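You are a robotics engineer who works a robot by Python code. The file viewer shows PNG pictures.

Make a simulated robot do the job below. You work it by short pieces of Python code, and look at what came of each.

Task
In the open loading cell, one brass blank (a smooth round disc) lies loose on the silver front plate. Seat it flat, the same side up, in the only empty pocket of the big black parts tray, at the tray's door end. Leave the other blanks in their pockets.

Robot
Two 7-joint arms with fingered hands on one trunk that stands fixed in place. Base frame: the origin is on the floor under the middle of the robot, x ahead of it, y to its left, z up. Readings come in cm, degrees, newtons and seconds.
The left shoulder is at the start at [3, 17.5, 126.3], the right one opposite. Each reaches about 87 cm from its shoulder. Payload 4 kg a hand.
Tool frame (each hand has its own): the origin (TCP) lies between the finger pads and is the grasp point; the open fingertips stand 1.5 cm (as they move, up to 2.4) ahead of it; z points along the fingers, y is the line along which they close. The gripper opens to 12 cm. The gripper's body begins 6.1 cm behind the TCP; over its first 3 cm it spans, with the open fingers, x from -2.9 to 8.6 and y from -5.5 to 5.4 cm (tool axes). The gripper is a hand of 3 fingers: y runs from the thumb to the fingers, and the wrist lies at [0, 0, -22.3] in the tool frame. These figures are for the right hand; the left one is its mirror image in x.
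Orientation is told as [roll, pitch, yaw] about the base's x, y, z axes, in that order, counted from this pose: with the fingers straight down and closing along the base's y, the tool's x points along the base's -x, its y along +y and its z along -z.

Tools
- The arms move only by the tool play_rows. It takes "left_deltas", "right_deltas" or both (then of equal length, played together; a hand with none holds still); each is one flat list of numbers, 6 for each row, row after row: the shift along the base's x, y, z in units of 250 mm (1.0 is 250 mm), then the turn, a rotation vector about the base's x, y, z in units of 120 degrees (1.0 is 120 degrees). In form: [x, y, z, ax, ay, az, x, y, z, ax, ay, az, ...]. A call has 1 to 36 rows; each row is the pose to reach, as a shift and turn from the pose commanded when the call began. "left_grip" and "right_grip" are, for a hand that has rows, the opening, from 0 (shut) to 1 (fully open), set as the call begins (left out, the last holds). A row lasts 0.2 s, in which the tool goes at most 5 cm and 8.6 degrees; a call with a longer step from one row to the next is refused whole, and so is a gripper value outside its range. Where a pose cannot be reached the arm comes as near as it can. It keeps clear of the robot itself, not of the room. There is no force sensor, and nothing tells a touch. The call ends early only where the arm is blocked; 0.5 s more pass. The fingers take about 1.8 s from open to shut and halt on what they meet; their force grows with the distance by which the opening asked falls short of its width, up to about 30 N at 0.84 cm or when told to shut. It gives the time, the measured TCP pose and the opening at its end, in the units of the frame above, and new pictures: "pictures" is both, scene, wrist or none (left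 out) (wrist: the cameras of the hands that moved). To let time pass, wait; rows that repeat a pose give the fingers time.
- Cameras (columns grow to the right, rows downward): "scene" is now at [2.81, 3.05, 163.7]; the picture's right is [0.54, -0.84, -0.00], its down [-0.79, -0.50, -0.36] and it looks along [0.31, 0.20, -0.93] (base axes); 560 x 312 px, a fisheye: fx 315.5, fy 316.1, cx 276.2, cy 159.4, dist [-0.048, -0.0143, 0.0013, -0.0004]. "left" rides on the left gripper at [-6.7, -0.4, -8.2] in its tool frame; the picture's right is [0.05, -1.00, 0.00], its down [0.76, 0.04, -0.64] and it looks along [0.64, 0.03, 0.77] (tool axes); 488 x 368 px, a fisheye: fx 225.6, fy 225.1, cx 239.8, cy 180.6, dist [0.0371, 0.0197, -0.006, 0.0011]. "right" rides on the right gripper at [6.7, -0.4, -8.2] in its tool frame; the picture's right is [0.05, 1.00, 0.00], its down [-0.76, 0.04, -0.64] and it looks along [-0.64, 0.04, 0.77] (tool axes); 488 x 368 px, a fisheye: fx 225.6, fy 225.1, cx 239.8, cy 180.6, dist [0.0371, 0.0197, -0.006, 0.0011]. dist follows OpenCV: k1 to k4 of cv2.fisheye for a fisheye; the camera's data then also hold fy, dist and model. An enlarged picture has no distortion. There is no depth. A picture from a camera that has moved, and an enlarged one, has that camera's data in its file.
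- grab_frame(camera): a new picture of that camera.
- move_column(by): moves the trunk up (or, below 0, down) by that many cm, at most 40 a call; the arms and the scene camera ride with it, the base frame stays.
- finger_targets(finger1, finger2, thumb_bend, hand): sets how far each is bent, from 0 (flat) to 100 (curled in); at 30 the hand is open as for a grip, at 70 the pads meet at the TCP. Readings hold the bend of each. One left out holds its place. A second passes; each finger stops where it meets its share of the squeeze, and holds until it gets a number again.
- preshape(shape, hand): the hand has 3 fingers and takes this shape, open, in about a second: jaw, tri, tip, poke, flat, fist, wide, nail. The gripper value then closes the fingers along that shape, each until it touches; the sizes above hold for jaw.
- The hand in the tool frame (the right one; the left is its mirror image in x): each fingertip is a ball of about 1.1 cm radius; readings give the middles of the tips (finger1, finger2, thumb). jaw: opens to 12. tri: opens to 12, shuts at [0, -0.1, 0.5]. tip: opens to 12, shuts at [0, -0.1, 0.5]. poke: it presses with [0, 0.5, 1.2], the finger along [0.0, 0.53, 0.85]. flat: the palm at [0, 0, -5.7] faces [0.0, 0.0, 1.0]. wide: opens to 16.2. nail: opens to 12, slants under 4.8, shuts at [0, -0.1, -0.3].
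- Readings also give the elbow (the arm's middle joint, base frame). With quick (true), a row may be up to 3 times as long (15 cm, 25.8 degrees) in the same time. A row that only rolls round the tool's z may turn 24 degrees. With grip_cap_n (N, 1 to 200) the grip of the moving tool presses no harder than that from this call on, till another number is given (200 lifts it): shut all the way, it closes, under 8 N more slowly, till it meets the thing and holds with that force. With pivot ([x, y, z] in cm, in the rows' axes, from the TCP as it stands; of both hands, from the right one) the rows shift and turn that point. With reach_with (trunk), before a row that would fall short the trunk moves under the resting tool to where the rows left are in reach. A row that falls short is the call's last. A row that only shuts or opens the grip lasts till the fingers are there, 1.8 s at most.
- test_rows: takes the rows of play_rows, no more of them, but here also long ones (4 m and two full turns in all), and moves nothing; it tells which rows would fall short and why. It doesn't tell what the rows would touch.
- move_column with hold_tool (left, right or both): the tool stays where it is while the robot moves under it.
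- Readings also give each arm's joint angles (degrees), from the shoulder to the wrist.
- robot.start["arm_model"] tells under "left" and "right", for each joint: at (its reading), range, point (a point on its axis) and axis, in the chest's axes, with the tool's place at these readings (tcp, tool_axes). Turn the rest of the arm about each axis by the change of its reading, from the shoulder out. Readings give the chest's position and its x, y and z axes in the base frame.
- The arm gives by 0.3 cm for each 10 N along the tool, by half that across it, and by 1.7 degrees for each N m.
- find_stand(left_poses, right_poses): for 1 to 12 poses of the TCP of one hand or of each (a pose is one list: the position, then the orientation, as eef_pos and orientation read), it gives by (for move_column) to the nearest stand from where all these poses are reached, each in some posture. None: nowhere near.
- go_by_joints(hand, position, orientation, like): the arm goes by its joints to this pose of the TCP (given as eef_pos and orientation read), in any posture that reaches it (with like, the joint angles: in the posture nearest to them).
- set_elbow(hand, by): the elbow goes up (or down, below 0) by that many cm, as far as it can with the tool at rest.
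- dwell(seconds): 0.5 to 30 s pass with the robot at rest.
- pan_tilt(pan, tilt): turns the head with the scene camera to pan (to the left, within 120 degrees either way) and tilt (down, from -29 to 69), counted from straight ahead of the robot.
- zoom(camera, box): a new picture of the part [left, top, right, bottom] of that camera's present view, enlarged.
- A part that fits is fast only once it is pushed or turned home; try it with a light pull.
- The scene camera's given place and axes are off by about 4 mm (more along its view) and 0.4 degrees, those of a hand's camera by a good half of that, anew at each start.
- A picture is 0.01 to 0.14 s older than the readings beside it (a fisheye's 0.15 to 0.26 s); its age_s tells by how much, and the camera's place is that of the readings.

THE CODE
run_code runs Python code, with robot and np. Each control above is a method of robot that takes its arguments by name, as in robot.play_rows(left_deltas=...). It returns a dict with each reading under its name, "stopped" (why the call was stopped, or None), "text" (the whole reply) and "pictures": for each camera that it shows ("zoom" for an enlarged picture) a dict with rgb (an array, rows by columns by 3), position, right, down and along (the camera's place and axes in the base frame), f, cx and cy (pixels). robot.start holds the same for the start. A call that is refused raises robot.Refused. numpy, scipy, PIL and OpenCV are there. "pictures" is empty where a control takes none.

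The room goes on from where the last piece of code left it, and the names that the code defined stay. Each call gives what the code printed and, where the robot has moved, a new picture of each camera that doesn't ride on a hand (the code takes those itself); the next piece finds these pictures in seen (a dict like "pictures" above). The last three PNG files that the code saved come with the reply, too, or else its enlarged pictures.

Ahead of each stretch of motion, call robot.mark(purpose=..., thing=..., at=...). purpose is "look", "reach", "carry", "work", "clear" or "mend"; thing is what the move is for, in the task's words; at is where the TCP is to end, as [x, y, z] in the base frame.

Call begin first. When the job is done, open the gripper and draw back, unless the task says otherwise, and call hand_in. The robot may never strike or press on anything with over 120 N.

Request:
begin()

```text
The code runs in /workdir/runs/start0.
time_s: 0.0
left_eef_pos: [35.43, 45.32, 126.78]
left_orientation: [-0.1, 0.1, 0.0]
left_finger_gap: 11.98
left_shape: jaw
left_bend: [30.0, 30.0, 30.0]
left_fingertips: [[-1.53, 7.12, 0.51], [1.51, 7.13, 0.55], [-0.07, -7.28, 0.29]]
left_joint angles: [20.1, 5.0, -10.2, 95.4, -17.4, 70.2, 64.3]
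left_elbow: [8.75, 31.58, 156.11]
right_eef_pos: [37.7, 5.16, 124.93]
right_orientation: [0.0, 0.0, 0.0]
right_finger_gap: 12.02
right_shape: jaw
right_bend: [30.0, 30.0, 30.0]
right_fingertips: [[1.5, 7.03, 0.53], [-1.5, 6.94, 0.5], [-0.02, -7.15, 0.27]]
right_joint angles: [-37.4, 26.9, 2.6, 101.1, -18.0, 66.3, -40.8]
right_elbow: [17.16, -16.59, 156.35]
trunk travel left (down, up): [-32.5, 21.5]
chest position: [0.05, 0.01, 126.22]
chest axes: [[1.0, 0.0004, -0.0003], [-0.0004, 1.0, -0.0001], [0.0003, 0.0001, 1.0]]
head pan, tilt: [32.6, 68.8]
at 0 s; pictures: scene
```

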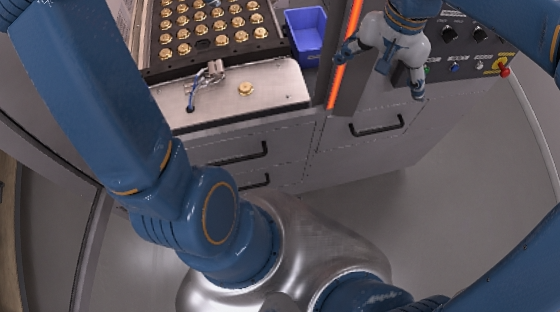

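```python
from PIL import Image
import cv2, json
print(robot.start.keys())
p=robot.start['pictures']['scene']
print({k:v for k,v in p.items() if k!='rgb'})
def save(p,name,scale=1):
    im=Image.fromarray(p['rgb'])
    if scale!=1: im=im.resize((int(im.width*scale),int(im.height*scale)),Image.LANCZOS)
    im.save(name)
z=robot.zoom(camera='scene',box=[130,0,330,130])
z1=z['pictures']['zoom']
print({k:v for k,v in z1.items() if k!='rgb'}, z1['rgb'].shape)
save(z1,'z1.png')
l=robot.grab_frame(camera='left'); L0=l['pictures']['left']; save(L0,'l0.png',2)
r=robot.grab_frame(camera='right'); R0=r['pictures']['right']; save(R0,'r0.png',2)
print({k:v for k,v in L0.items() if k!='rgb'})
print(robot.start['arm_model'])
```

```text
dict_keys(['stopped', 'text', 'time_s', 'left_eef_pos', 'left_orientation', 'left_finger_gap', 'left_shape', 'left_bend', 'left_fingertips', 'left_joint angles', 'left_elbow', 'right_eef_pos', 'right_orientation', 'right_finger_gap', 'right_shape', 'right_bend', 'right_fingertips', 'right_joint angles', 'right_elbow', 'trunk travel left (down, up)', 'chest position', 'chest axes', 'head pan, tilt', 'pictures', 'arm_model'])
{'position': array([  2.81,   3.05, 163.7 ]), 'right': array([ 5.385e-01, -8.426e-01, -1.000e-04]), 'down': array([-0.7855, -0.5019, -0.3621]), 'along': array([ 0.3051,  0.1951, -0.9321]), 'f': 315.5, 'cx': 276.2, 'cy': 159.4, 'fy': 316.1, 'dist': array([-0.048 , -0.0143,  0.0013, -0.0004]), 'model': 'fisheye', 'age_s': 0.197}
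{'position': array([  2.81,   3.05, 163.7 ]), 'right': array([ 5.385e-01, -8.426e-01, -1.000e-04]), 'down': array([-0.7855, -0.5019, -0.3621]), 'along': array([ 0.3051,  0.1951, -0.9321]), 'f': 730.5, 'cx': 419.4, 'cy': 542.5, 'age_s': 0.197} (560, 560, 3)
{'position': array([ 42.16,  45.11, 135.04]), 'right': array([-5.360e-02, -9.986e-01,  8.000e-04]), 'down': array([-0.7651,  0.0416,  0.6426]), 'along': array([-0.6417,  0.0338, -0.7662]), 'f': 225.6, 'cx': 239.8, 'cy': 180.6, 'fy': 225.1, 'dist': array([ 0.0371,  0.0197, -0.006 ,  0.0011]), 'model': 'fisheye', 'age_s': 0.199}
{'left': {'at': [20.15, 4.97, -10.24, 95.39, -17.4, 70.18, 64.32], 'range': [[-129.0, 129.0], [-84.0, 118.0], [-147.0, 147.0], [2.0, 147.0], [-164.0, 164.0], [-115.0, 115.0], [-172.0, 172.0]], 'point': [[2.97, 12.01, -15.01], [2.96, 17.49, 0.02], [3.77, 21.18, 9.26], [8.75, 31.39, 29.92], [17.67, 36.88, 29.82], [35.38, 45.41, 22.74], [35.38, 45.41, 15.74]], 'axis': [[-0.0003, 0.3428, 0.9394], [-0.3444, 0.8819, -0.322], [-0.0811, -0.3696, -0.9257], [-0.5052, 0.8158, -0.2815], [-0.8478, -0.4081, 0.3387], [-0.4338, 0.901, -0.0001], [-0.0003, -0.0001, 1.0]], 'slides': [False, False, False, False, False, False, False], 'tcp': [35.39, 45.41, 0.48], 'tool_axes': [[-1.0, -0.0004, -0.0003], [-0.0004, 1.0, 0.0001], [0.0003, 0.0001, -1.0]]}, 'right': {'at': [-37.41, 26.86, 2.62, 101.14, -17.99, 66.3, -40.79], 'range': [[-129.0, 129.0], [-84.0, 118.0], [-147.0, 147.0], [2.0, 147.0], [-164.0, 164.0], [-115.0, 115.0], [-172.0, 172.0]], 'point': [[2.97, -12.02, -15.01], [2.96, -17.51, 0.02], [6.54, -17.99, 9.33], [17.35, -16.6, 30.23], [24.97, -9.47, 29.42], [37.46, 5.02, 21.03], [37.46, 5.03, 14.03]], 'axis': [[0.0003, 0.343, -0.9394], [-0.6076, 0.7462, 0.2723], [0.3587, -0.0481, 0.9322], [-0.6394, 0.715, 0.2829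], [0.598, 0.6936, -0.4016], [-0.7574, 0.653, 0.0], [0.0003, 0.0003, -1.0]], 'slides': [False, False, False, False, False, False, False], 'tcp': [37.47, 5.03, -1.23], 'tool_axes': [[-1.0, -0.0004, -0.0003], [-0.0004, 1.0, 0.0003], [0.0003, 0.0003, -1.0]]}}
at 0 s; pictures: z1.png, l0.png, r0.png
```

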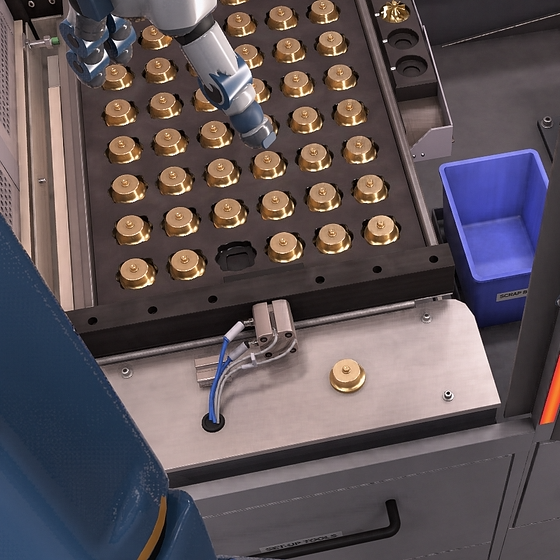

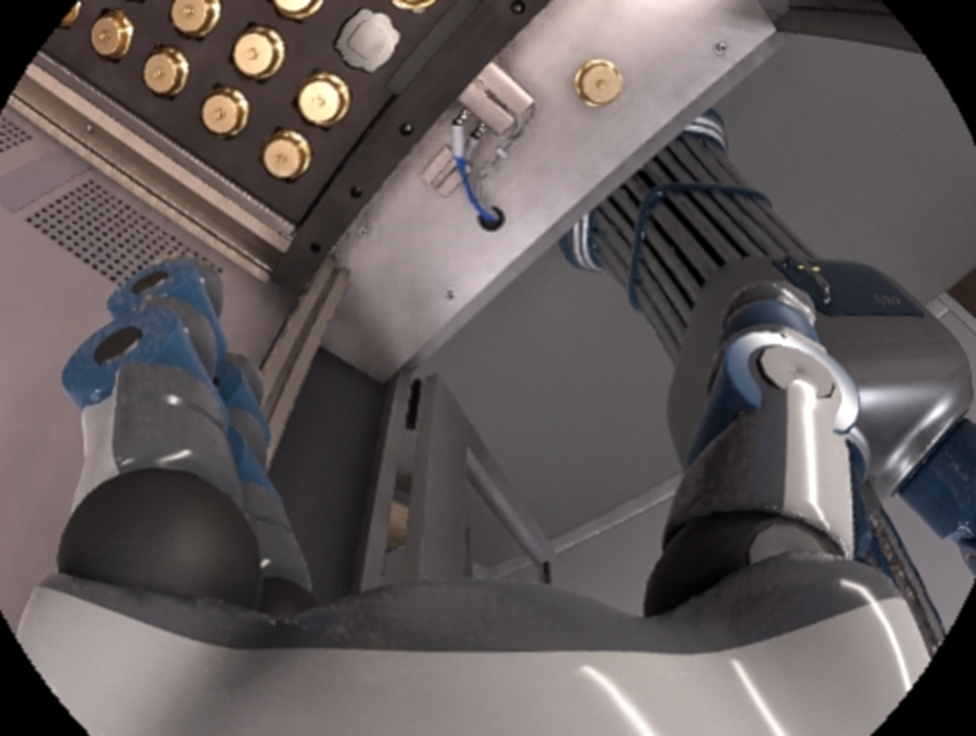

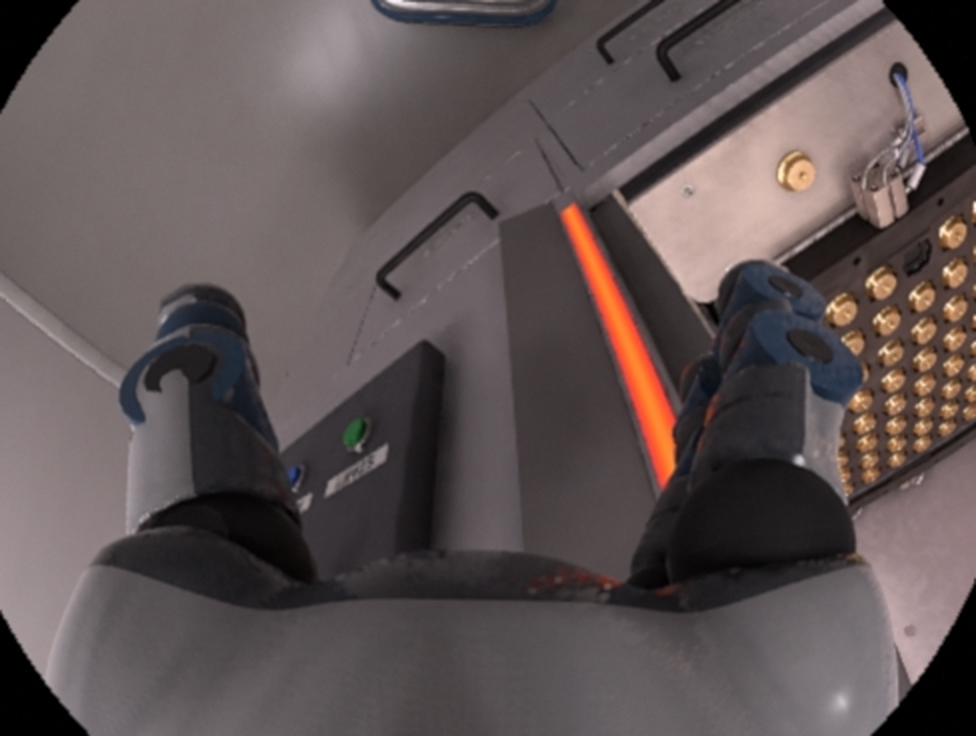

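```python
def zoom(cam,box,name=None):
    p=robot.zoom(camera=cam,box=box)['pictures']['zoom']
    if name: save(p,name)
    return p
zs=zoom('scene',[222,64,272,114],'a.png')
zl=zoom('left',[269,11,329,71],'b.png')
zr=zoom('right',[368,56,428,116],'c.png')
for p in (zs,zl,zr): print({k:v for k,v in p.items() if k!='rgb'},p['rgb'].shape)
```

```text
{'position': array([  2.81,   3.05, 163.7 ]), 'right': array([ 5.385e-01, -8.426e-01, -1.000e-04]), 'down': array([-0.7855, -0.5019, -0.3621]), 'along': array([ 0.3051,  0.1951, -0.9321]), 'f': 2089.0, 'cx': 481.9, 'cy': 761.9, 'age_s': 0.197} (560, 560, 3)
{'position': array([ 42.16,  45.11, 135.04]), 'right': array([-5.360e-02, -9.986e-01,  8.000e-04]), 'down': array([-0.7651,  0.0416,  0.6426]), 'along': array([-0.6417,  0.0338, -0.7662]), 'f': 1133.5, 'cx': -120.2, 'cy': 1084.3, 'age_s': 0.199} (488, 488, 3)
{'position': array([ 30.89,   4.65, 133.15]), 'right': array([-5.560e-02,  9.985e-01, -4.000e-04]), 'down': array([0.7649, 0.0428, 0.6427]), 'along': array([ 0.6418,  0.0354, -0.7661]), 'f': 909.3, 'cx': -586.7, 'cy': 748.5, 'age_s': 0.225} (488, 488, 3)
at 0 s; pictures: a.png, b.png, c.png
```

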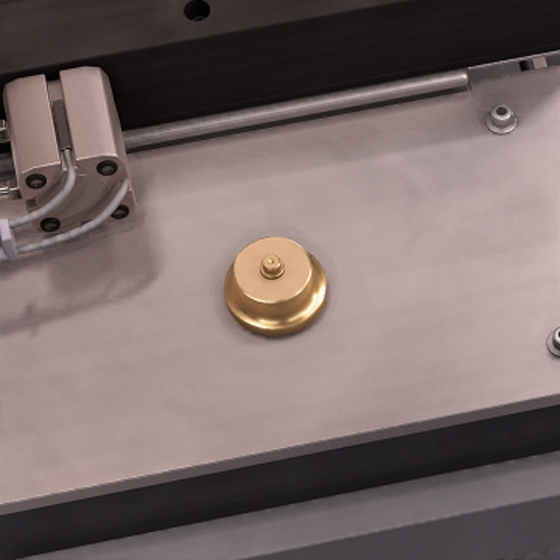

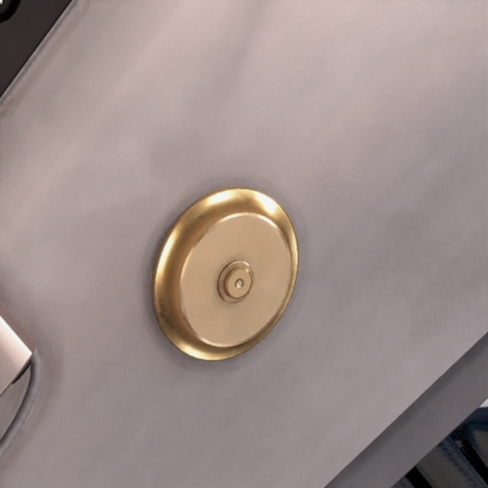

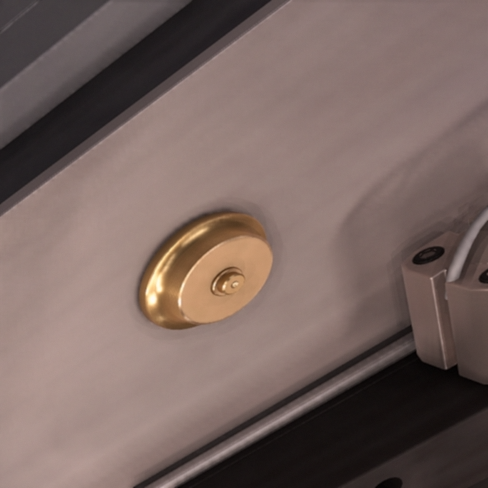

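```python
def ray(p,u,v):
    x=(u-p['cx'])/p['f']; y=(v-p['cy'])/p.get('fy',p['f'])
    if p.get('model')=='fisheye':
        xy=cv2.fisheye.undistortPoints(np.array([[[x,y]]],float),np.eye(3),np.array(p['dist'],float))[0,0]
        x,y=xy
    d=p['right']*x+p['down']*y+p['along']
    return np.array(p['position'],float),d/np.linalg.norm(d)
def tri(*rs):
    A=np.zeros((3,3));b=np.zeros(3)
    for o,d in rs:
        M=np.eye(3)-np.outer(d,d);A+=M;b+=M@o
    X=np.linalg.solve(A,b)
    return X,[float(np.linalg.norm(np.cross(X-o,d))) for o,d in rs]
def onz(p,u,v,z):
    o,d=ray(p,u,v); return o+d*(z-o[2])/d[2]
def proj(p,X):
    X=np.atleast_2d(X)-p['position']
    M=np.array([p['right'],p['down'],p['along']]).T
    c=np.linalg.solve(M,X.T).T
    xy=c[:,:2]/c[:,2:]
    if p.get('model')=='fisheye':
        xy=cv2.fisheye.distortPoints(xy[None],np.eye(3),np.array(p['dist'],float))[0]
    return xy*[p['f'],p.get('fy',p['f'])]+[p['cx'],p['cy']]
np.set_printoptions(precision=2,suppress=True)
print(tri(ray(zs,272,261),ray(zl,239.5,283.5),ray(zr,235,285)))
print(tri(ray(zl,239.5,283.5),ray(zr,235,285)))
ps=zoom('scene',[190,16,240,66],'a.png')
pl=zoom('left',[153,0,213,60],'b.png')
pr=zoom('right',[429,99,488,158],'c.png')
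```

```text
(array([38.  , 35.22, 96.22]), [0.21568052826969458, 0.3973534409010317, 0.42868631141608077])
(array([38.04, 35.31, 96.4 ]), [0.38966145781031764, 0.3896614578103116])
at 0 s; pictures: a.png, b.png, c.png
```

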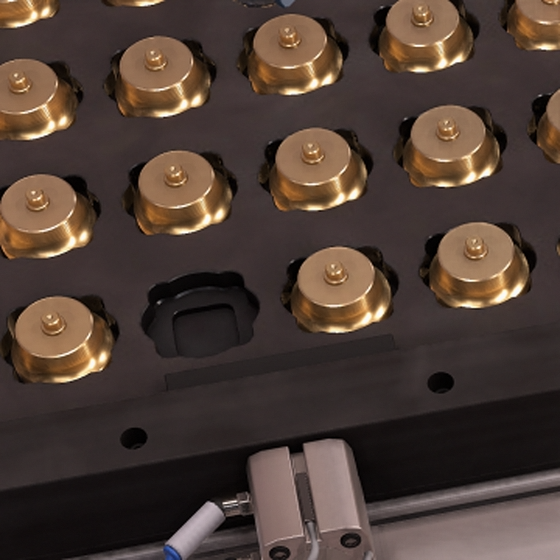

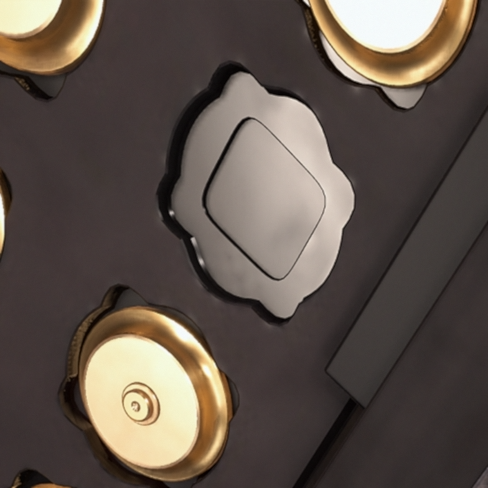

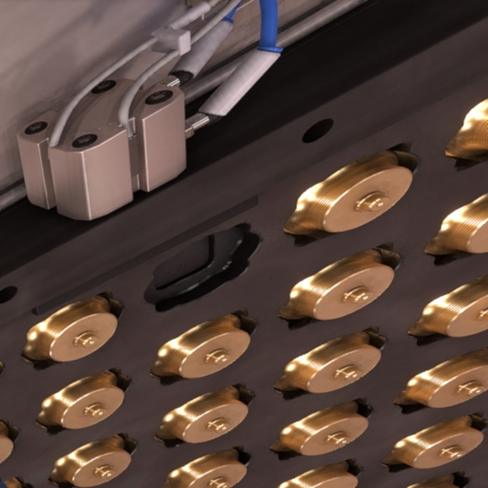

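```python
print('left nb',tri(ray(ps,52,316),ray(pl,135,406),ray(pr,375,203)))
ws=zoom('scene',[160,20,310,170],'a.png')
wl=zoom('left',[130,0,310,180],'b.png')
wr=zoom('right',[328,20,488,180],'c.png')
```

```text
left nb (array([38.52, 57.51, 99.56]), [0.4793046142293626, 0.3854164983403195, 0.5391676128012052])
at 0 s; pictures: a.png, b.png, c.png
```

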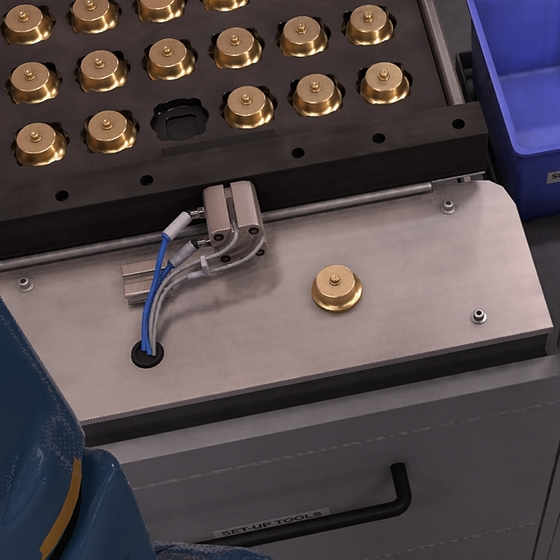

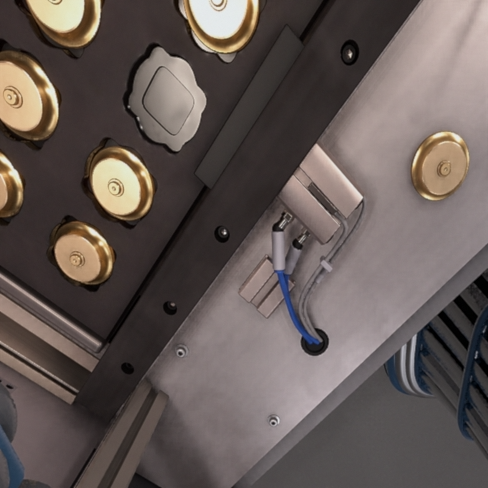

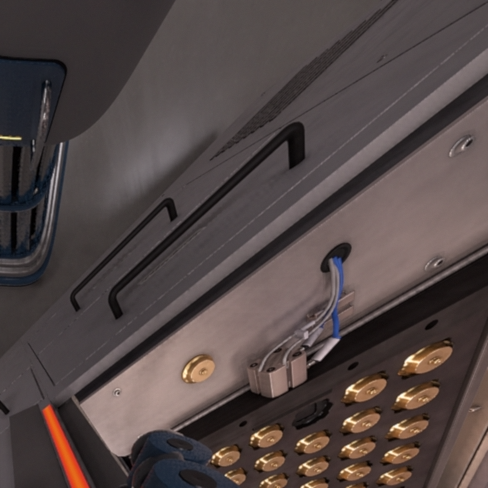

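```python
print('screw RF',tri(ray(ws,479,315),ray(wr,117,393)))
print('screw LR',tri(ray(ws,25,282),ray(wl,181,351),ray(wr,437,264)))
print('screw LF',tri(ray(wl,274,421),ray(wr,464,144)))
print('grommet',tri(ray(ws,147,354),ray(wl,314,341),ray(wr,336,257)))
print('hole',tri(ray(ws,147,180),ray(wl,222,234),ray(wr,353,367)))
print('hole',tri(ray(ws,61,195),ray(wl,170,308),ray(wr,431,325)))
print('hole',tri(ray(ws,297,153),ray(wl,349,52),ray(wr,243,424)))
print('nub1',tri(ray(ws,35,133),ray(wl,75,259),ray(wr,437,360)))
print('nub2',tri(ray(ws,108,120),ray(wl,114,187),ray(wr,373,390)))
print('nub4',tri(ray(ws,246,96),ray(wl,217,1),ray(wr,270,439)))
# blank top face & flange in each
for nm,p,pts in [('zs top',zs,[(233,272),(311,268),(271,237),(274,303)]),('zl top',zl,[(180,290),(292,262),(245,212),(222,347)]),('zr top',zr,[(179,302),(272,257),(245,235),(200,323)])]:
    for z in (95.0,95.5):
        P=np.array([onz(p,u,v,z) for u,v in pts]); print(nm,z,P[:,:2].round(2).tolist(),np.linalg.norm(P[0]-P[1]),np.linalg.norm(P[2]-P[3]))
```

```text
screw RF (array([41.56, 24.11, 95.25]), [0.07680305092128217, 0.07680305092128743])
screw LR (array([25.22, 57.12, 94.23]), [0.5569992215264459, 0.3403189467727971, 0.5252968887991211])
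screw LF (array([17.09, 49.43, 94.19]), [0.26413964725636524, 0.2641396472563614])
grommet (array([25.31, 44.74, 93.92]), [0.3760731483939062, 0.318322783657783, 0.506952812092311])
hole (array([35.59, 50.85, 99.88]), [0.4353916607975779, 0.3333596732435642, 0.49036642338847436])
hole (array([30.89, 55.58, 99.79]), [0.44800450472929776, 0.3072214782014812, 0.46696323321155936])
hole (array([43.98, 42.43, 99.93]), [0.32630483956698725, 0.5145689464903889, 0.45956715988149055])
nub1 (array([34.48, 61.56, 99.48]), [0.5539243579797002, 0.4333343241537215, 0.6051457592195115])
nub2 (array([38.53, 57.44, 99.49]), [0.49872953236959244, 0.4534838159738235, 0.6545714079910105])
nub4 (array([46.49, 49.42, 99.47]), [0.24129478110145755, 0.3950589886611156, 0.4531509964615857])
zs top 95.0 [[37.29, 36.56], [39.07, 34.11], [39.41, 36.23], [36.98, 34.41]] 3.027992007926079 3.035278735312051
zs top 95.5 [[37.04, 36.31], [38.8, 33.88], [39.14, 35.99], [36.73, 34.19]] 3.005954220386593 3.0131879148221574
zl top 95.0 [[38.22, 36.56], [38.71, 33.43], [39.93, 34.95], [36.74, 35.14]] 3.1688475969819168 3.195022471391372
zl top 95.5 [[38.27, 36.66], [38.75, 33.57], [39.96, 35.07], [36.81, 35.27]] 3.1292765730435885 3.155124588381994
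zr top 95.0 [[38.63, 34.8], [36.91, 37.37], [36.26, 35.88], [39.32, 36.08]] 3.0824640579721554 3.0644107589796747
zr top 95.5 [[38.52, 34.41], [36.83, 36.94], [36.19, 35.47], [39.21, 35.67]] 3.0420647911573164 3.024248101588071
at 0 s; pictures: none, as the robot has not moved
```

```python
h1=zoom('scene',[325,0,445,120],'a.png')
h2=zoom('scene',[140,0,240,60],'b.png')
h3=zoom('left',[10,100,160,250],'c.png')
```

```text
at 0 s; pictures: a.png, b.png, c.png
```

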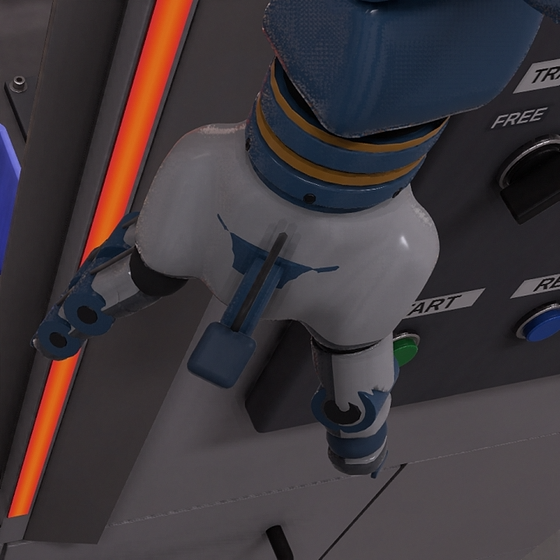

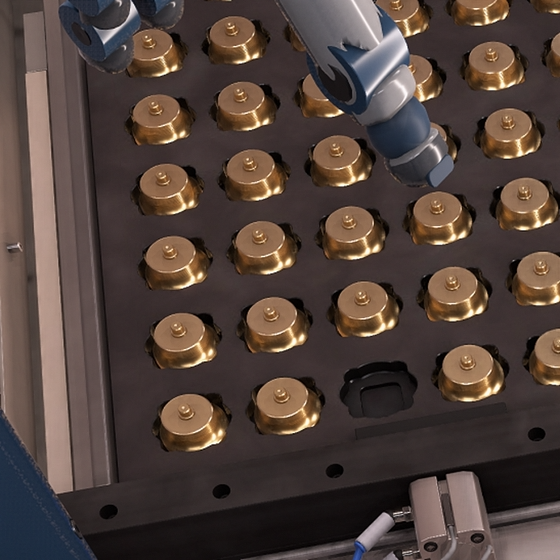

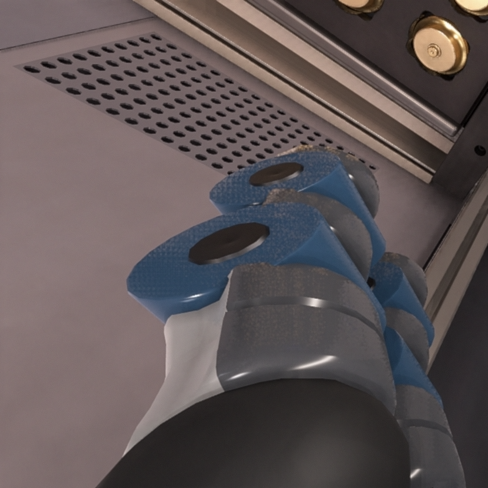

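```python
from PIL import ImageDraw
S0=robot.start['pictures']['scene']
cams={'scene':S0,'left':L0,'right':R0}
def zoom_at(cam,X,half=20,base=None):
    b=base if base is not None else cams[cam]
    u,v=proj(b,X)[0]; H,W=b['rgb'].shape[:2]
    u=int(round(np.clip(u,half,W-half))); v=int(round(np.clip(v,half,H-half)))
    return zoom(cam,[u-half,v-half,u+half,v+half])
def rect(p,X,R=1.5,n=300,z=None,ang=0):
    # top-down rectification on plane z around X: right=+x(rot), up=+y(rot)
    g=(np.arange(n)+0.5)/n*2*R-R
    a,b=np.meshgrid(g,-g)
    c,s=np.cos(np.radians(ang)),np.sin(np.radians(ang))
    P=np.stack([X[0]+c*a-s*b,X[1]+s*a+c*b,np.full_like(a,X[2] if z is None else z)],-1).reshape(-1,3)
    uv=proj(p,P).reshape(n,n,2).astype(np.float32)
    return cv2.remap(p['rgb'],uv[...,0],uv[...,1],cv2.INTER_CUBIC)
pts={'blank':[38.0,35.22,96.22],'n1':[34.48,61.56,99.48],'n2':[38.53,57.44,99.49],'n4':[46.49,49.42,99.47],'sRF':[41.7,24.2,94.3],'sLR':[25.22,57.12,94.23],'sLF':[17.09,49.43,94.19],'h3':[35.59,50.85,99.88],'h4':[43.98,42.43,99.93]}
Z={}
for k,X in pts.items():
    for c in cams: Z[k,c]=zoom_at(c,np.array(X),half=24)
def sheet(keys,name,R=1.5,n=300):
    rows=[]
    for k in keys:
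        row=[]
        for c in cams:
            im=Image.fromarray(rect(Z[k,c],pts[k],R,n)); d=ImageDraw.Draw(im); d.text((3,3),k+' '+c,fill=(255,0,0))
            d.line([n/2,0,n/2,10],fill=(0,255,0));d.line([0,n/2,10,n/2],fill=(0,255,0))
            row.append(np.array(im))
        rows.append(np.hstack(row))
    Image.fromarray(np.vstack(rows)).save(name)
ks=list(pts)
sheet(ks[:3],'a.png');sheet(ks[3:6],'b.png');sheet(ks[6:],'c.png')
```

```text
at 0 s; pictures: a.png, b.png, c.png
```

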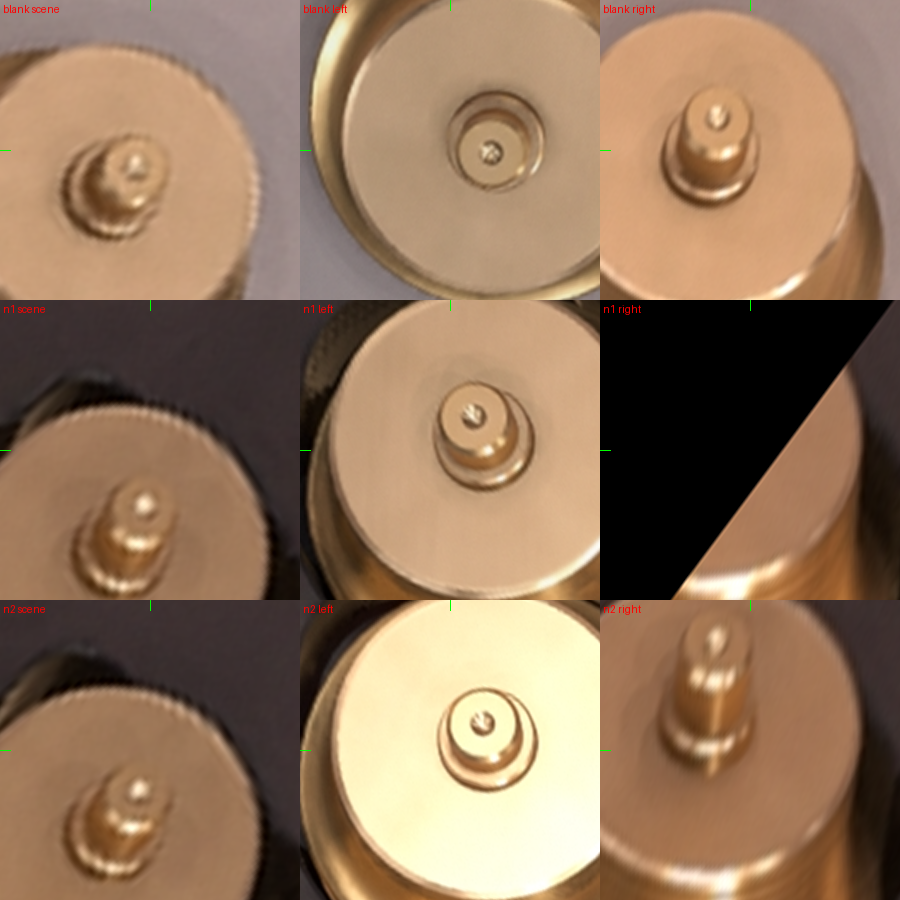

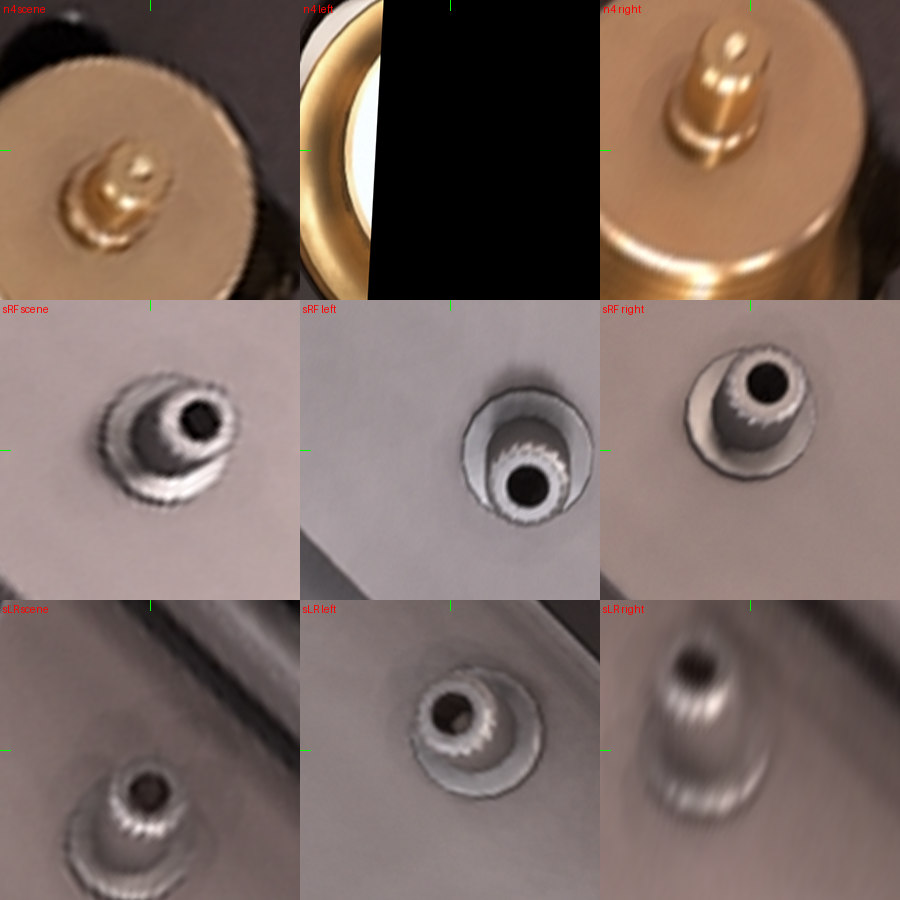

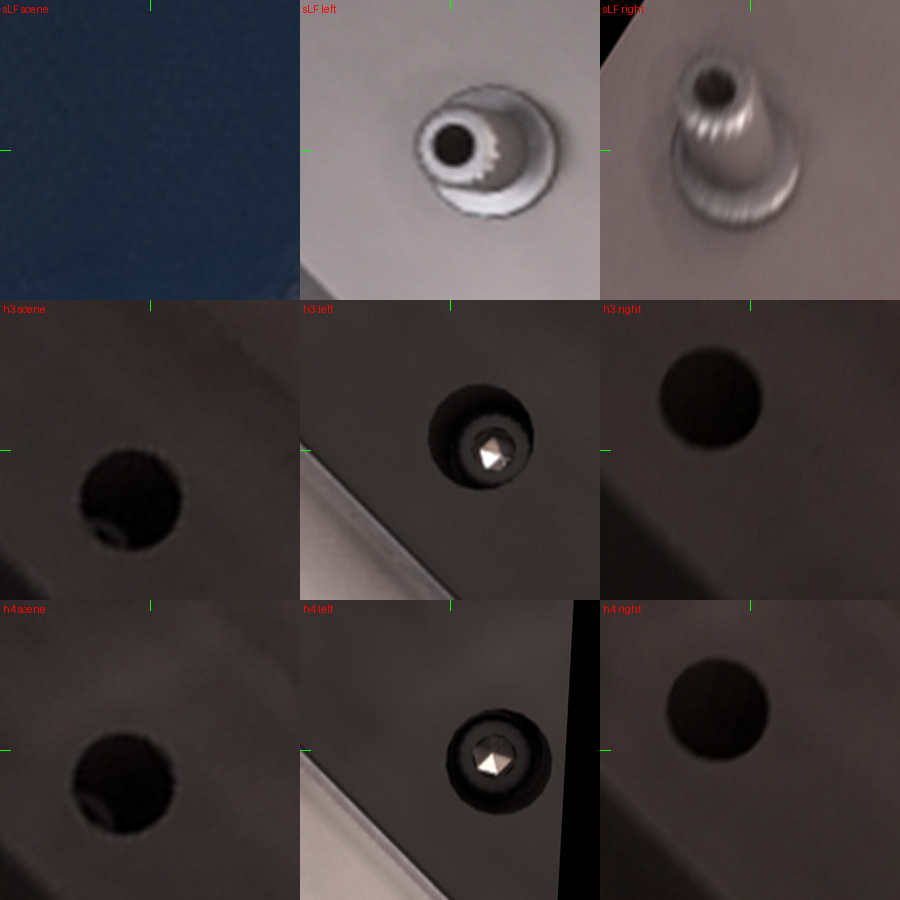

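```python
from scipy.optimize import least_squares
from scipy.spatial.transform import Rotation as Rot
obs_px={('blank','scene'):(135,166),('blank','left'):(191,152),('blank','right'):(117,117),
('n1','scene'):(144,205),('n1','left'):(173,115),
('n2','scene'):(138,191),('n2','left'):(182,122),('n2','right'):(115,39),
('n4','scene'):(140,168),('n4','right'):(135,46),
('sRF','scene'):(200,121),('sRF','left'):(227,186),('sRF','right'):(167,82),
('sLR','scene'):(148,192),('sLR','left'):(152,113),('sLR','right'):(95,67),
('sLF','left'):(153,145),('sLF','right'):(114,88),
('h3','scene'):(130,200),('h3','left'):(181,136),('h3','right'):(111,98),
('h4','scene'):(124,183),('h4','left'):(199,161),('h4','right'):(118,109)}
OBS=[]
for (k,c),(u,v) in obs_px.items():
    X=np.array(pts[k])+[(u-150)/100,-(v-150)/100,0]
    p=Z[k,c]; d=X-p['position']; OBS.append((k,c,np.array(p['position']),d/np.linalg.norm(d)))
cn=list(cams)
sig={'scene':(0.4,0.4),'left':(0.22,0.22),'right':(0.22,0.22)}
def res(x):
    C=x[:18].reshape(3,6); P=dict(zip(ks,x[18:].reshape(-1,3))); r=[]
    for k,c,o,d in OBS:
        e=C[cn.index(c)]; o2=o+e[:3]; d2=Rot.from_rotvec(np.radians(e[3:])).apply(d)
        r+=list(np.cross(P[k]-o2,d2)/0.03)
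    for c in cn:
        e=C[cn.index(c)]; r+=list(e[:3]/sig[c][0])+list(e[3:]/sig[c][1])
    for a,b in [('n1','n2'),('n2','n4'),('h3','h4'),('sRF','sLR'),('sLR','sLF')]: r.append((P[a][2]-P[b][2])/0.02)
    return np.array(r)
x0=np.r_[np.zeros(18),np.array([pts[k] for k in ks]).ravel()]
sol=least_squares(res,x0); C=sol.x[:18].reshape(3,6); PB=dict(zip(ks,sol.x[18:].reshape(-1,3)))
print(C,sol.cost); 
for k in ks: print(k,PB[k])
cov=np.linalg.inv(sol.jac.T@sol.jac); print(np.sqrt(np.diag(cov))[18:21])
def corr(p,e):
    q=dict(p); R=Rot.from_rotvec(np.radians(e[3:]))
    q['position']=np.array(p['position'])+e[:3]
    for a in ('right','down','along'): q[a]=R.apply(p[a])
    return q
```

```text
[[-0.2  -0.17  0.6   0.51 -0.12 -0.37]
 [-0.31 -0.09 -0.35  0.06  0.09  0.13]
 [ 0.37  0.14  0.17  0.12 -0.07 -0.25]] 8.89146306247325
blank [38.15 35.4  96.88]
n1 [ 34.65  61.06 100.82]
n2 [ 38.6   57.07 100.82]
n4 [ 46.46  49.18 100.81]
sRF [42.13 24.59 95.44]
sLR [25.47 56.94 95.43]
sLF [17.69 49.2  95.43]
h3 [ 35.74  50.71 100.76]
h4 [ 44.03  42.36 100.76]
[0.18 0.19 0.31]
at 0 s; pictures: none, as the robot has not moved
```

```python
CC=dict(zip(cn,C))
B=PB['blank']
ims=[]
for c in cn:
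    p=corr(Z['blank',c],CC[c]); ims.append(rect(p,B,R=4,n=400,z=B[2]))
pk=(PB['n2']+PB['n4'])/2
print(pk)
ims2=[]
for c in cn:
    Z['pk',c]=zoom_at(c,pk-[0,0,2],half=28)
    p=corr(Z['pk',c],CC[c]); ims2.append(rect(p,pk,R=4,n=400,z=pk[2]-2))
Image.fromarray(np.hstack(ims)).resize((1800,600),Image.BICUBIC).save('a.png')
g=lambda a:(255*(a/255.)**0.6).astype(np.uint8)
Image.fromarray(g(np.hstack(ims2))).resize((1800,600),Image.BICUBIC).save('b.png')
for c in cn:
    o=corr(cams[c],CC[c])['position']; print(c,(B-o)[:2]/(o[2]-B[2]),(pk-o)[:2]/(o[2]-pk[2]+2))
```

```text
[ 42.53  53.12 100.81]
scene [0.53 0.48] [0.61 0.77]
left [-0.1  -0.25] [0.02 0.23]
right [0.19 0.84] [0.33 1.4 ]
at 0 s; pictures: a.png, b.png
```

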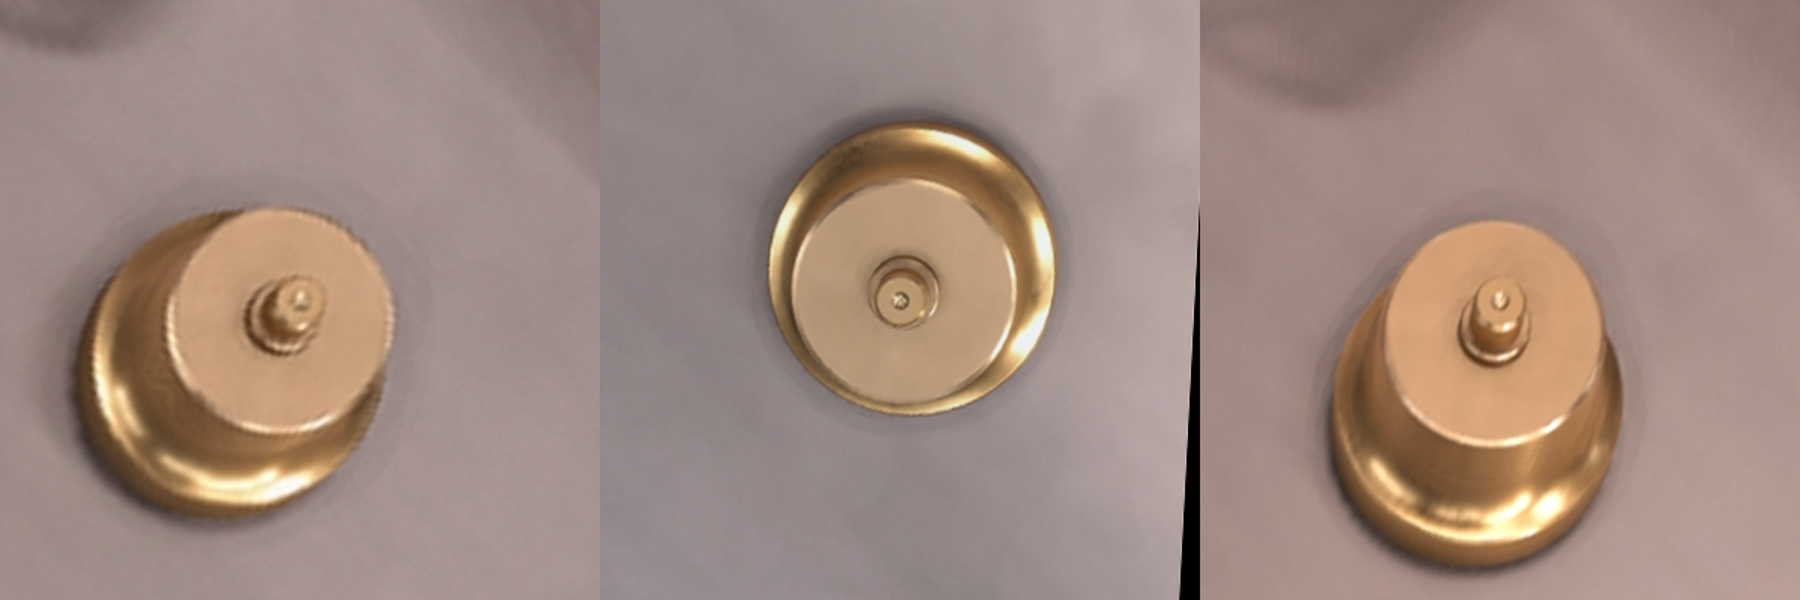

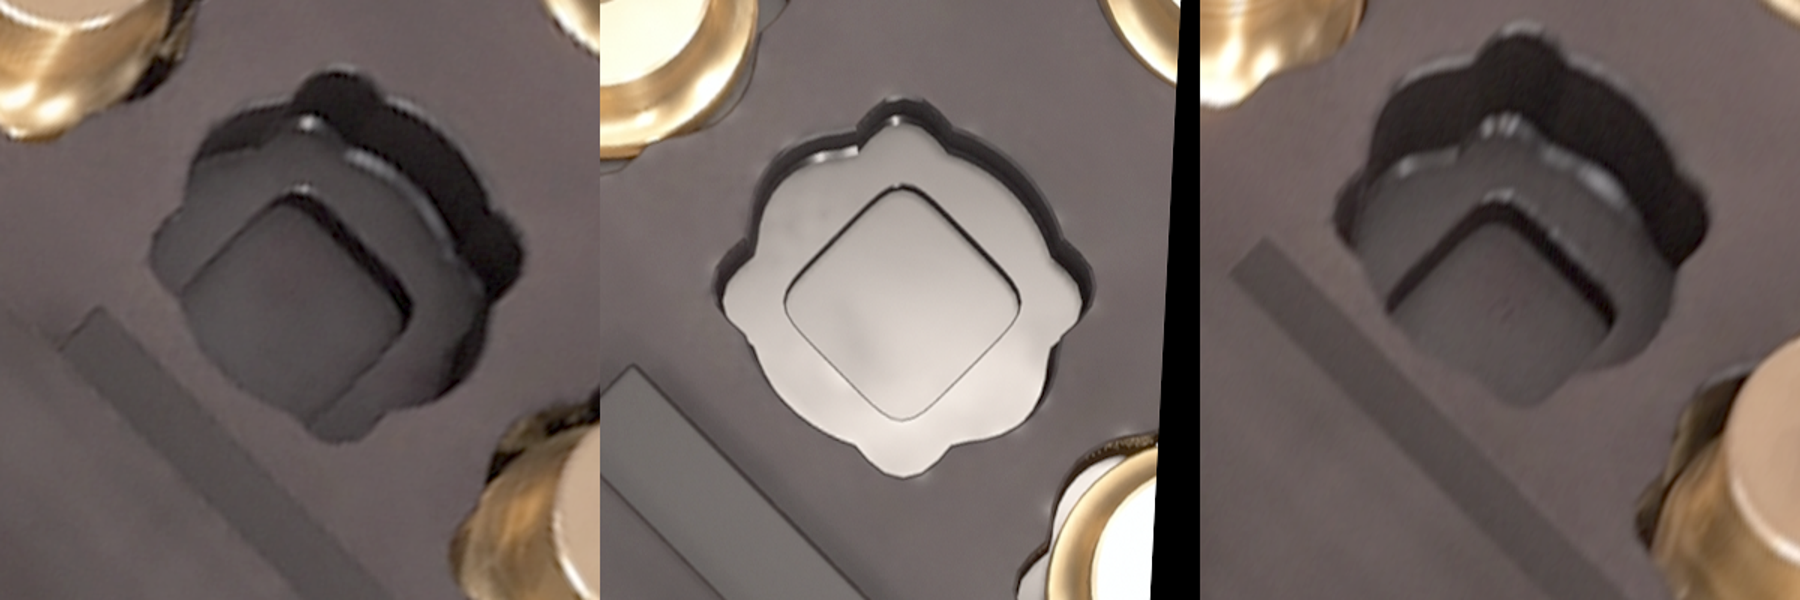

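```python
cy=np.array([36,44,99.])
Zc={c:corr(zoom_at(c,cy,half=55),CC[c]) for c in cn}
ims=[]
for c in cn:
    im=Image.fromarray(g(rect(Zc[c],np.array([37,42,0.]),R=10,n=600,z=99.0))); d=ImageDraw.Draw(im)
    for i in range(-10,11,2):
        d.text((300+i*30,0),str(37+i),fill=(0,255,0)); d.text((0,300-i*30),str(42+i),fill=(0,255,0))
        d.line([300+i*30,0,300+i*30,6],fill=(0,255,0)); d.line([0,300-i*30,6,300-i*30],fill=(0,255,0))
    ims.append(np.array(im))
Image.fromarray(np.hstack(ims)).save('a.png')
ims=[]
for c in cn:
    p=corr(zoom_at(c,pk,half=55),CC[c])
    im=Image.fromarray(g(rect(p,pk,R=10,n=600,z=100.28,ang=-45)))
    ims.append(np.array(im))
Image.fromarray(np.hstack(ims)).save('b.png')
```

```text
at 0 s; pictures: a.png, b.png
```

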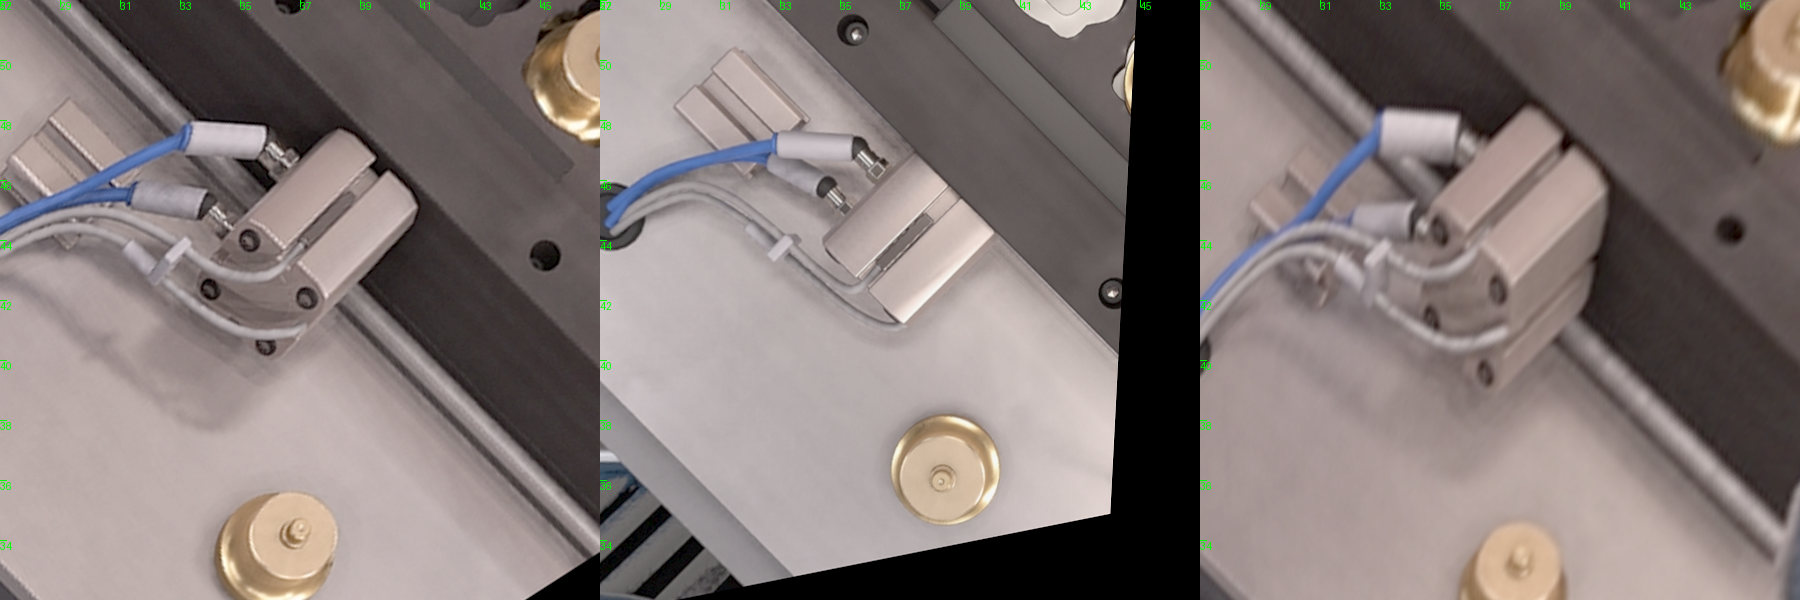

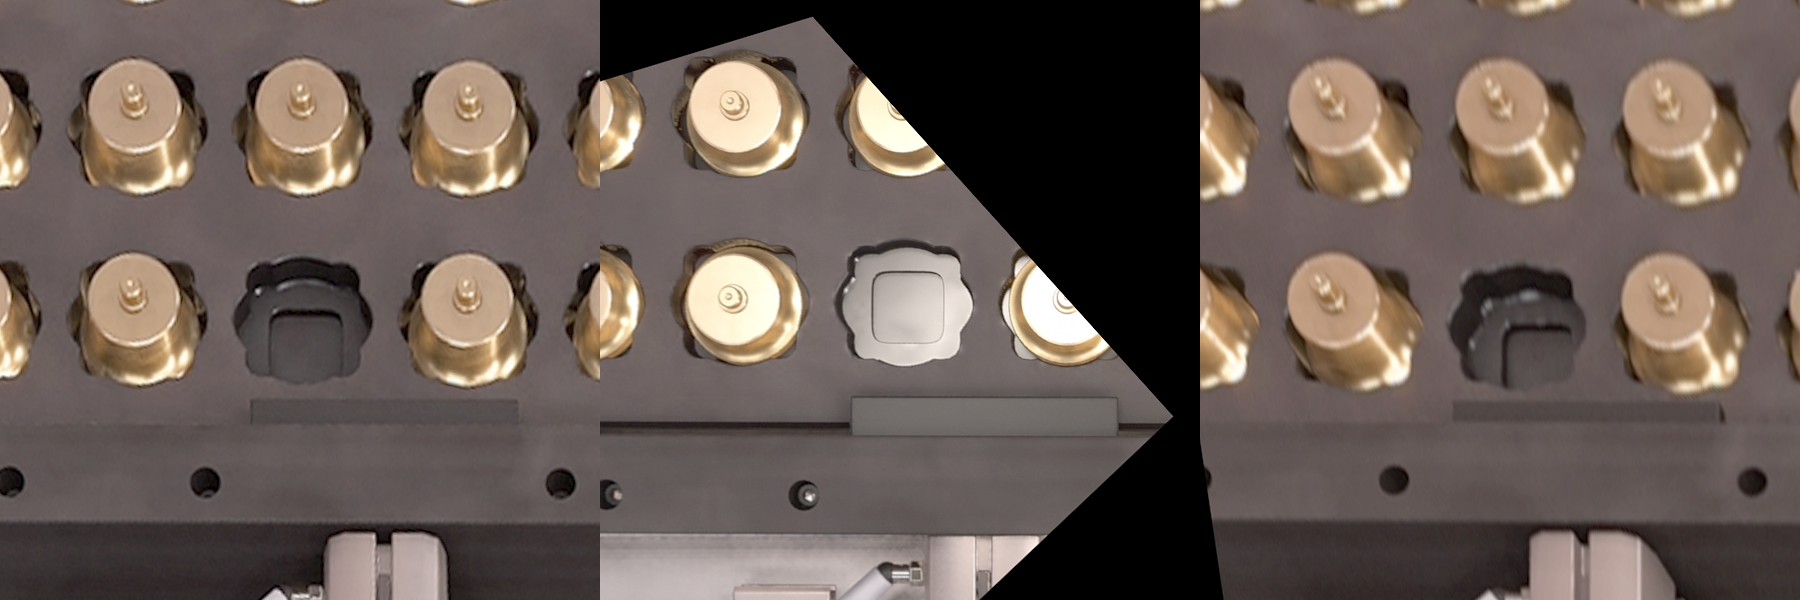

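```python
robot.mark(purpose='look',thing='the open loading cell above the parts tray',at=[35.43,45.32,126.78])
r=robot.pan_tilt(pan=44,tilt=45)
print(r['text'])
S1=r['pictures']['scene']; save(S1,'a.png',2)
```

```text
time_s: 1.3
left_eef_pos: [35.44, 45.32, 126.78]
left_orientation: [-0.1, 0.1, 0.0]
left_finger_gap: 11.98
left_shape: jaw
left_bend: [30.0, 30.0, 30.0]
left_fingertips: [[-1.53, 7.12, 0.51], [1.51, 7.13, 0.55], [-0.07, -7.28, 0.29]]
left_joint angles: [20.1, 5.0, -10.2, 95.4, -17.4, 70.2, 64.3]
left_elbow: [8.75, 31.58, 156.11]
right_eef_pos: [37.7, 5.16, 124.93]
right_orientation: [0.0, 0.0, 0.0]
right_finger_gap: 12.02
right_shape: jaw
right_bend: [30.0, 30.0, 30.0]
right_fingertips: [[1.5, 7.03, 0.53], [-1.5, 6.94, 0.5], [-0.02, -7.15, 0.27]]
right_joint angles: [-37.4, 26.9, 2.6, 101.1, -18.0, 66.3, -40.8]
right_elbow: [17.16, -16.59, 156.35]
trunk travel left (down, up): [-32.5, 21.5]
chest position: [0.05, 0.01, 126.22]
chest axes: [[1.0, 0.0004, -0.0003], [-0.0004, 1.0, -0.0001], [0.0003, 0.0001, 1.0]]
head pan, tilt: [43.9, 44.9]
at 1 s; pictures: scene, a.png
```

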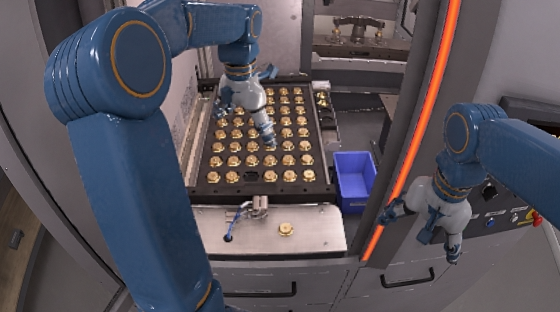

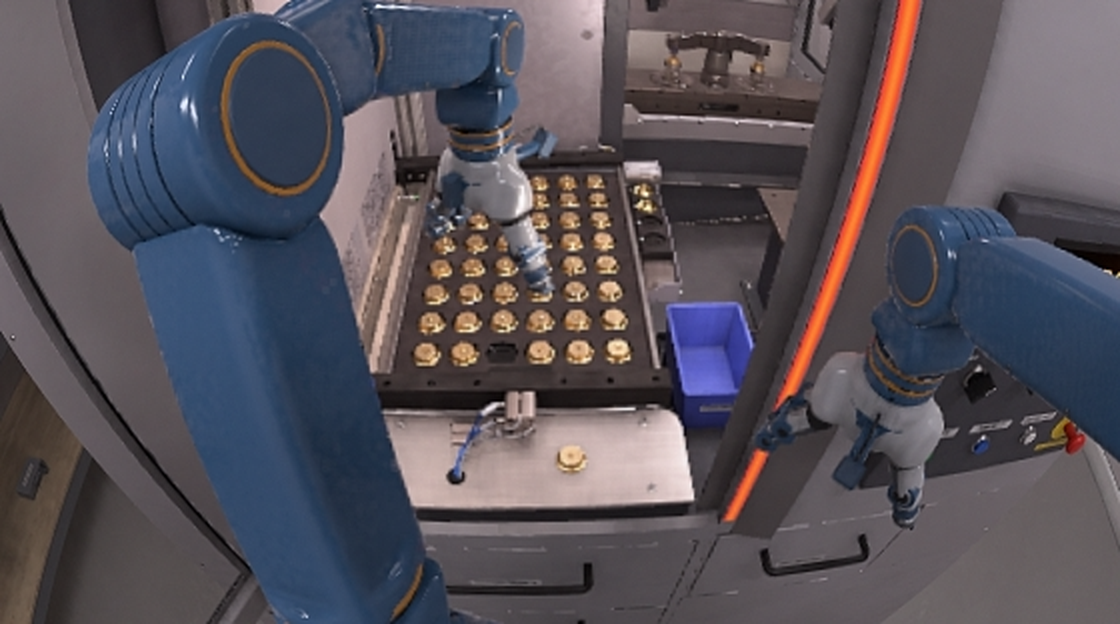

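```python
cmd=np.array([35.43,45.32,126.78])
def rows_to(ds,rv=None):
    out=[]
    for i,d in enumerate(ds):
        out+=list(np.array(d)/25.0)+([0,0,0] if rv is None else list(np.array(rv[i])/120.0))
    return [float(v) for v in out]
def ease(n):
    t=np.arange(1,n+1)/n
    return 0.5-0.5*np.cos(np.pi*t)
t=robot.test_rows(left_deltas=rows_to([np.array(p)-cmd for p in [(38.15,35.2,106),(38.15,35.2,97.2),(38.15,35.2,104),(42.5,53,105),(42.5,53,101.5),(42.5,53,115)]]))
print(t['text'])
```

```text
every row is in reach
left fingertips at the last pose, as now bent (base frame): [[44.0, 60.2, 114.5], [41.0, 60.2, 114.5], [42.5, 45.9, 114.7]]
at 1 s; pictures: scene
```

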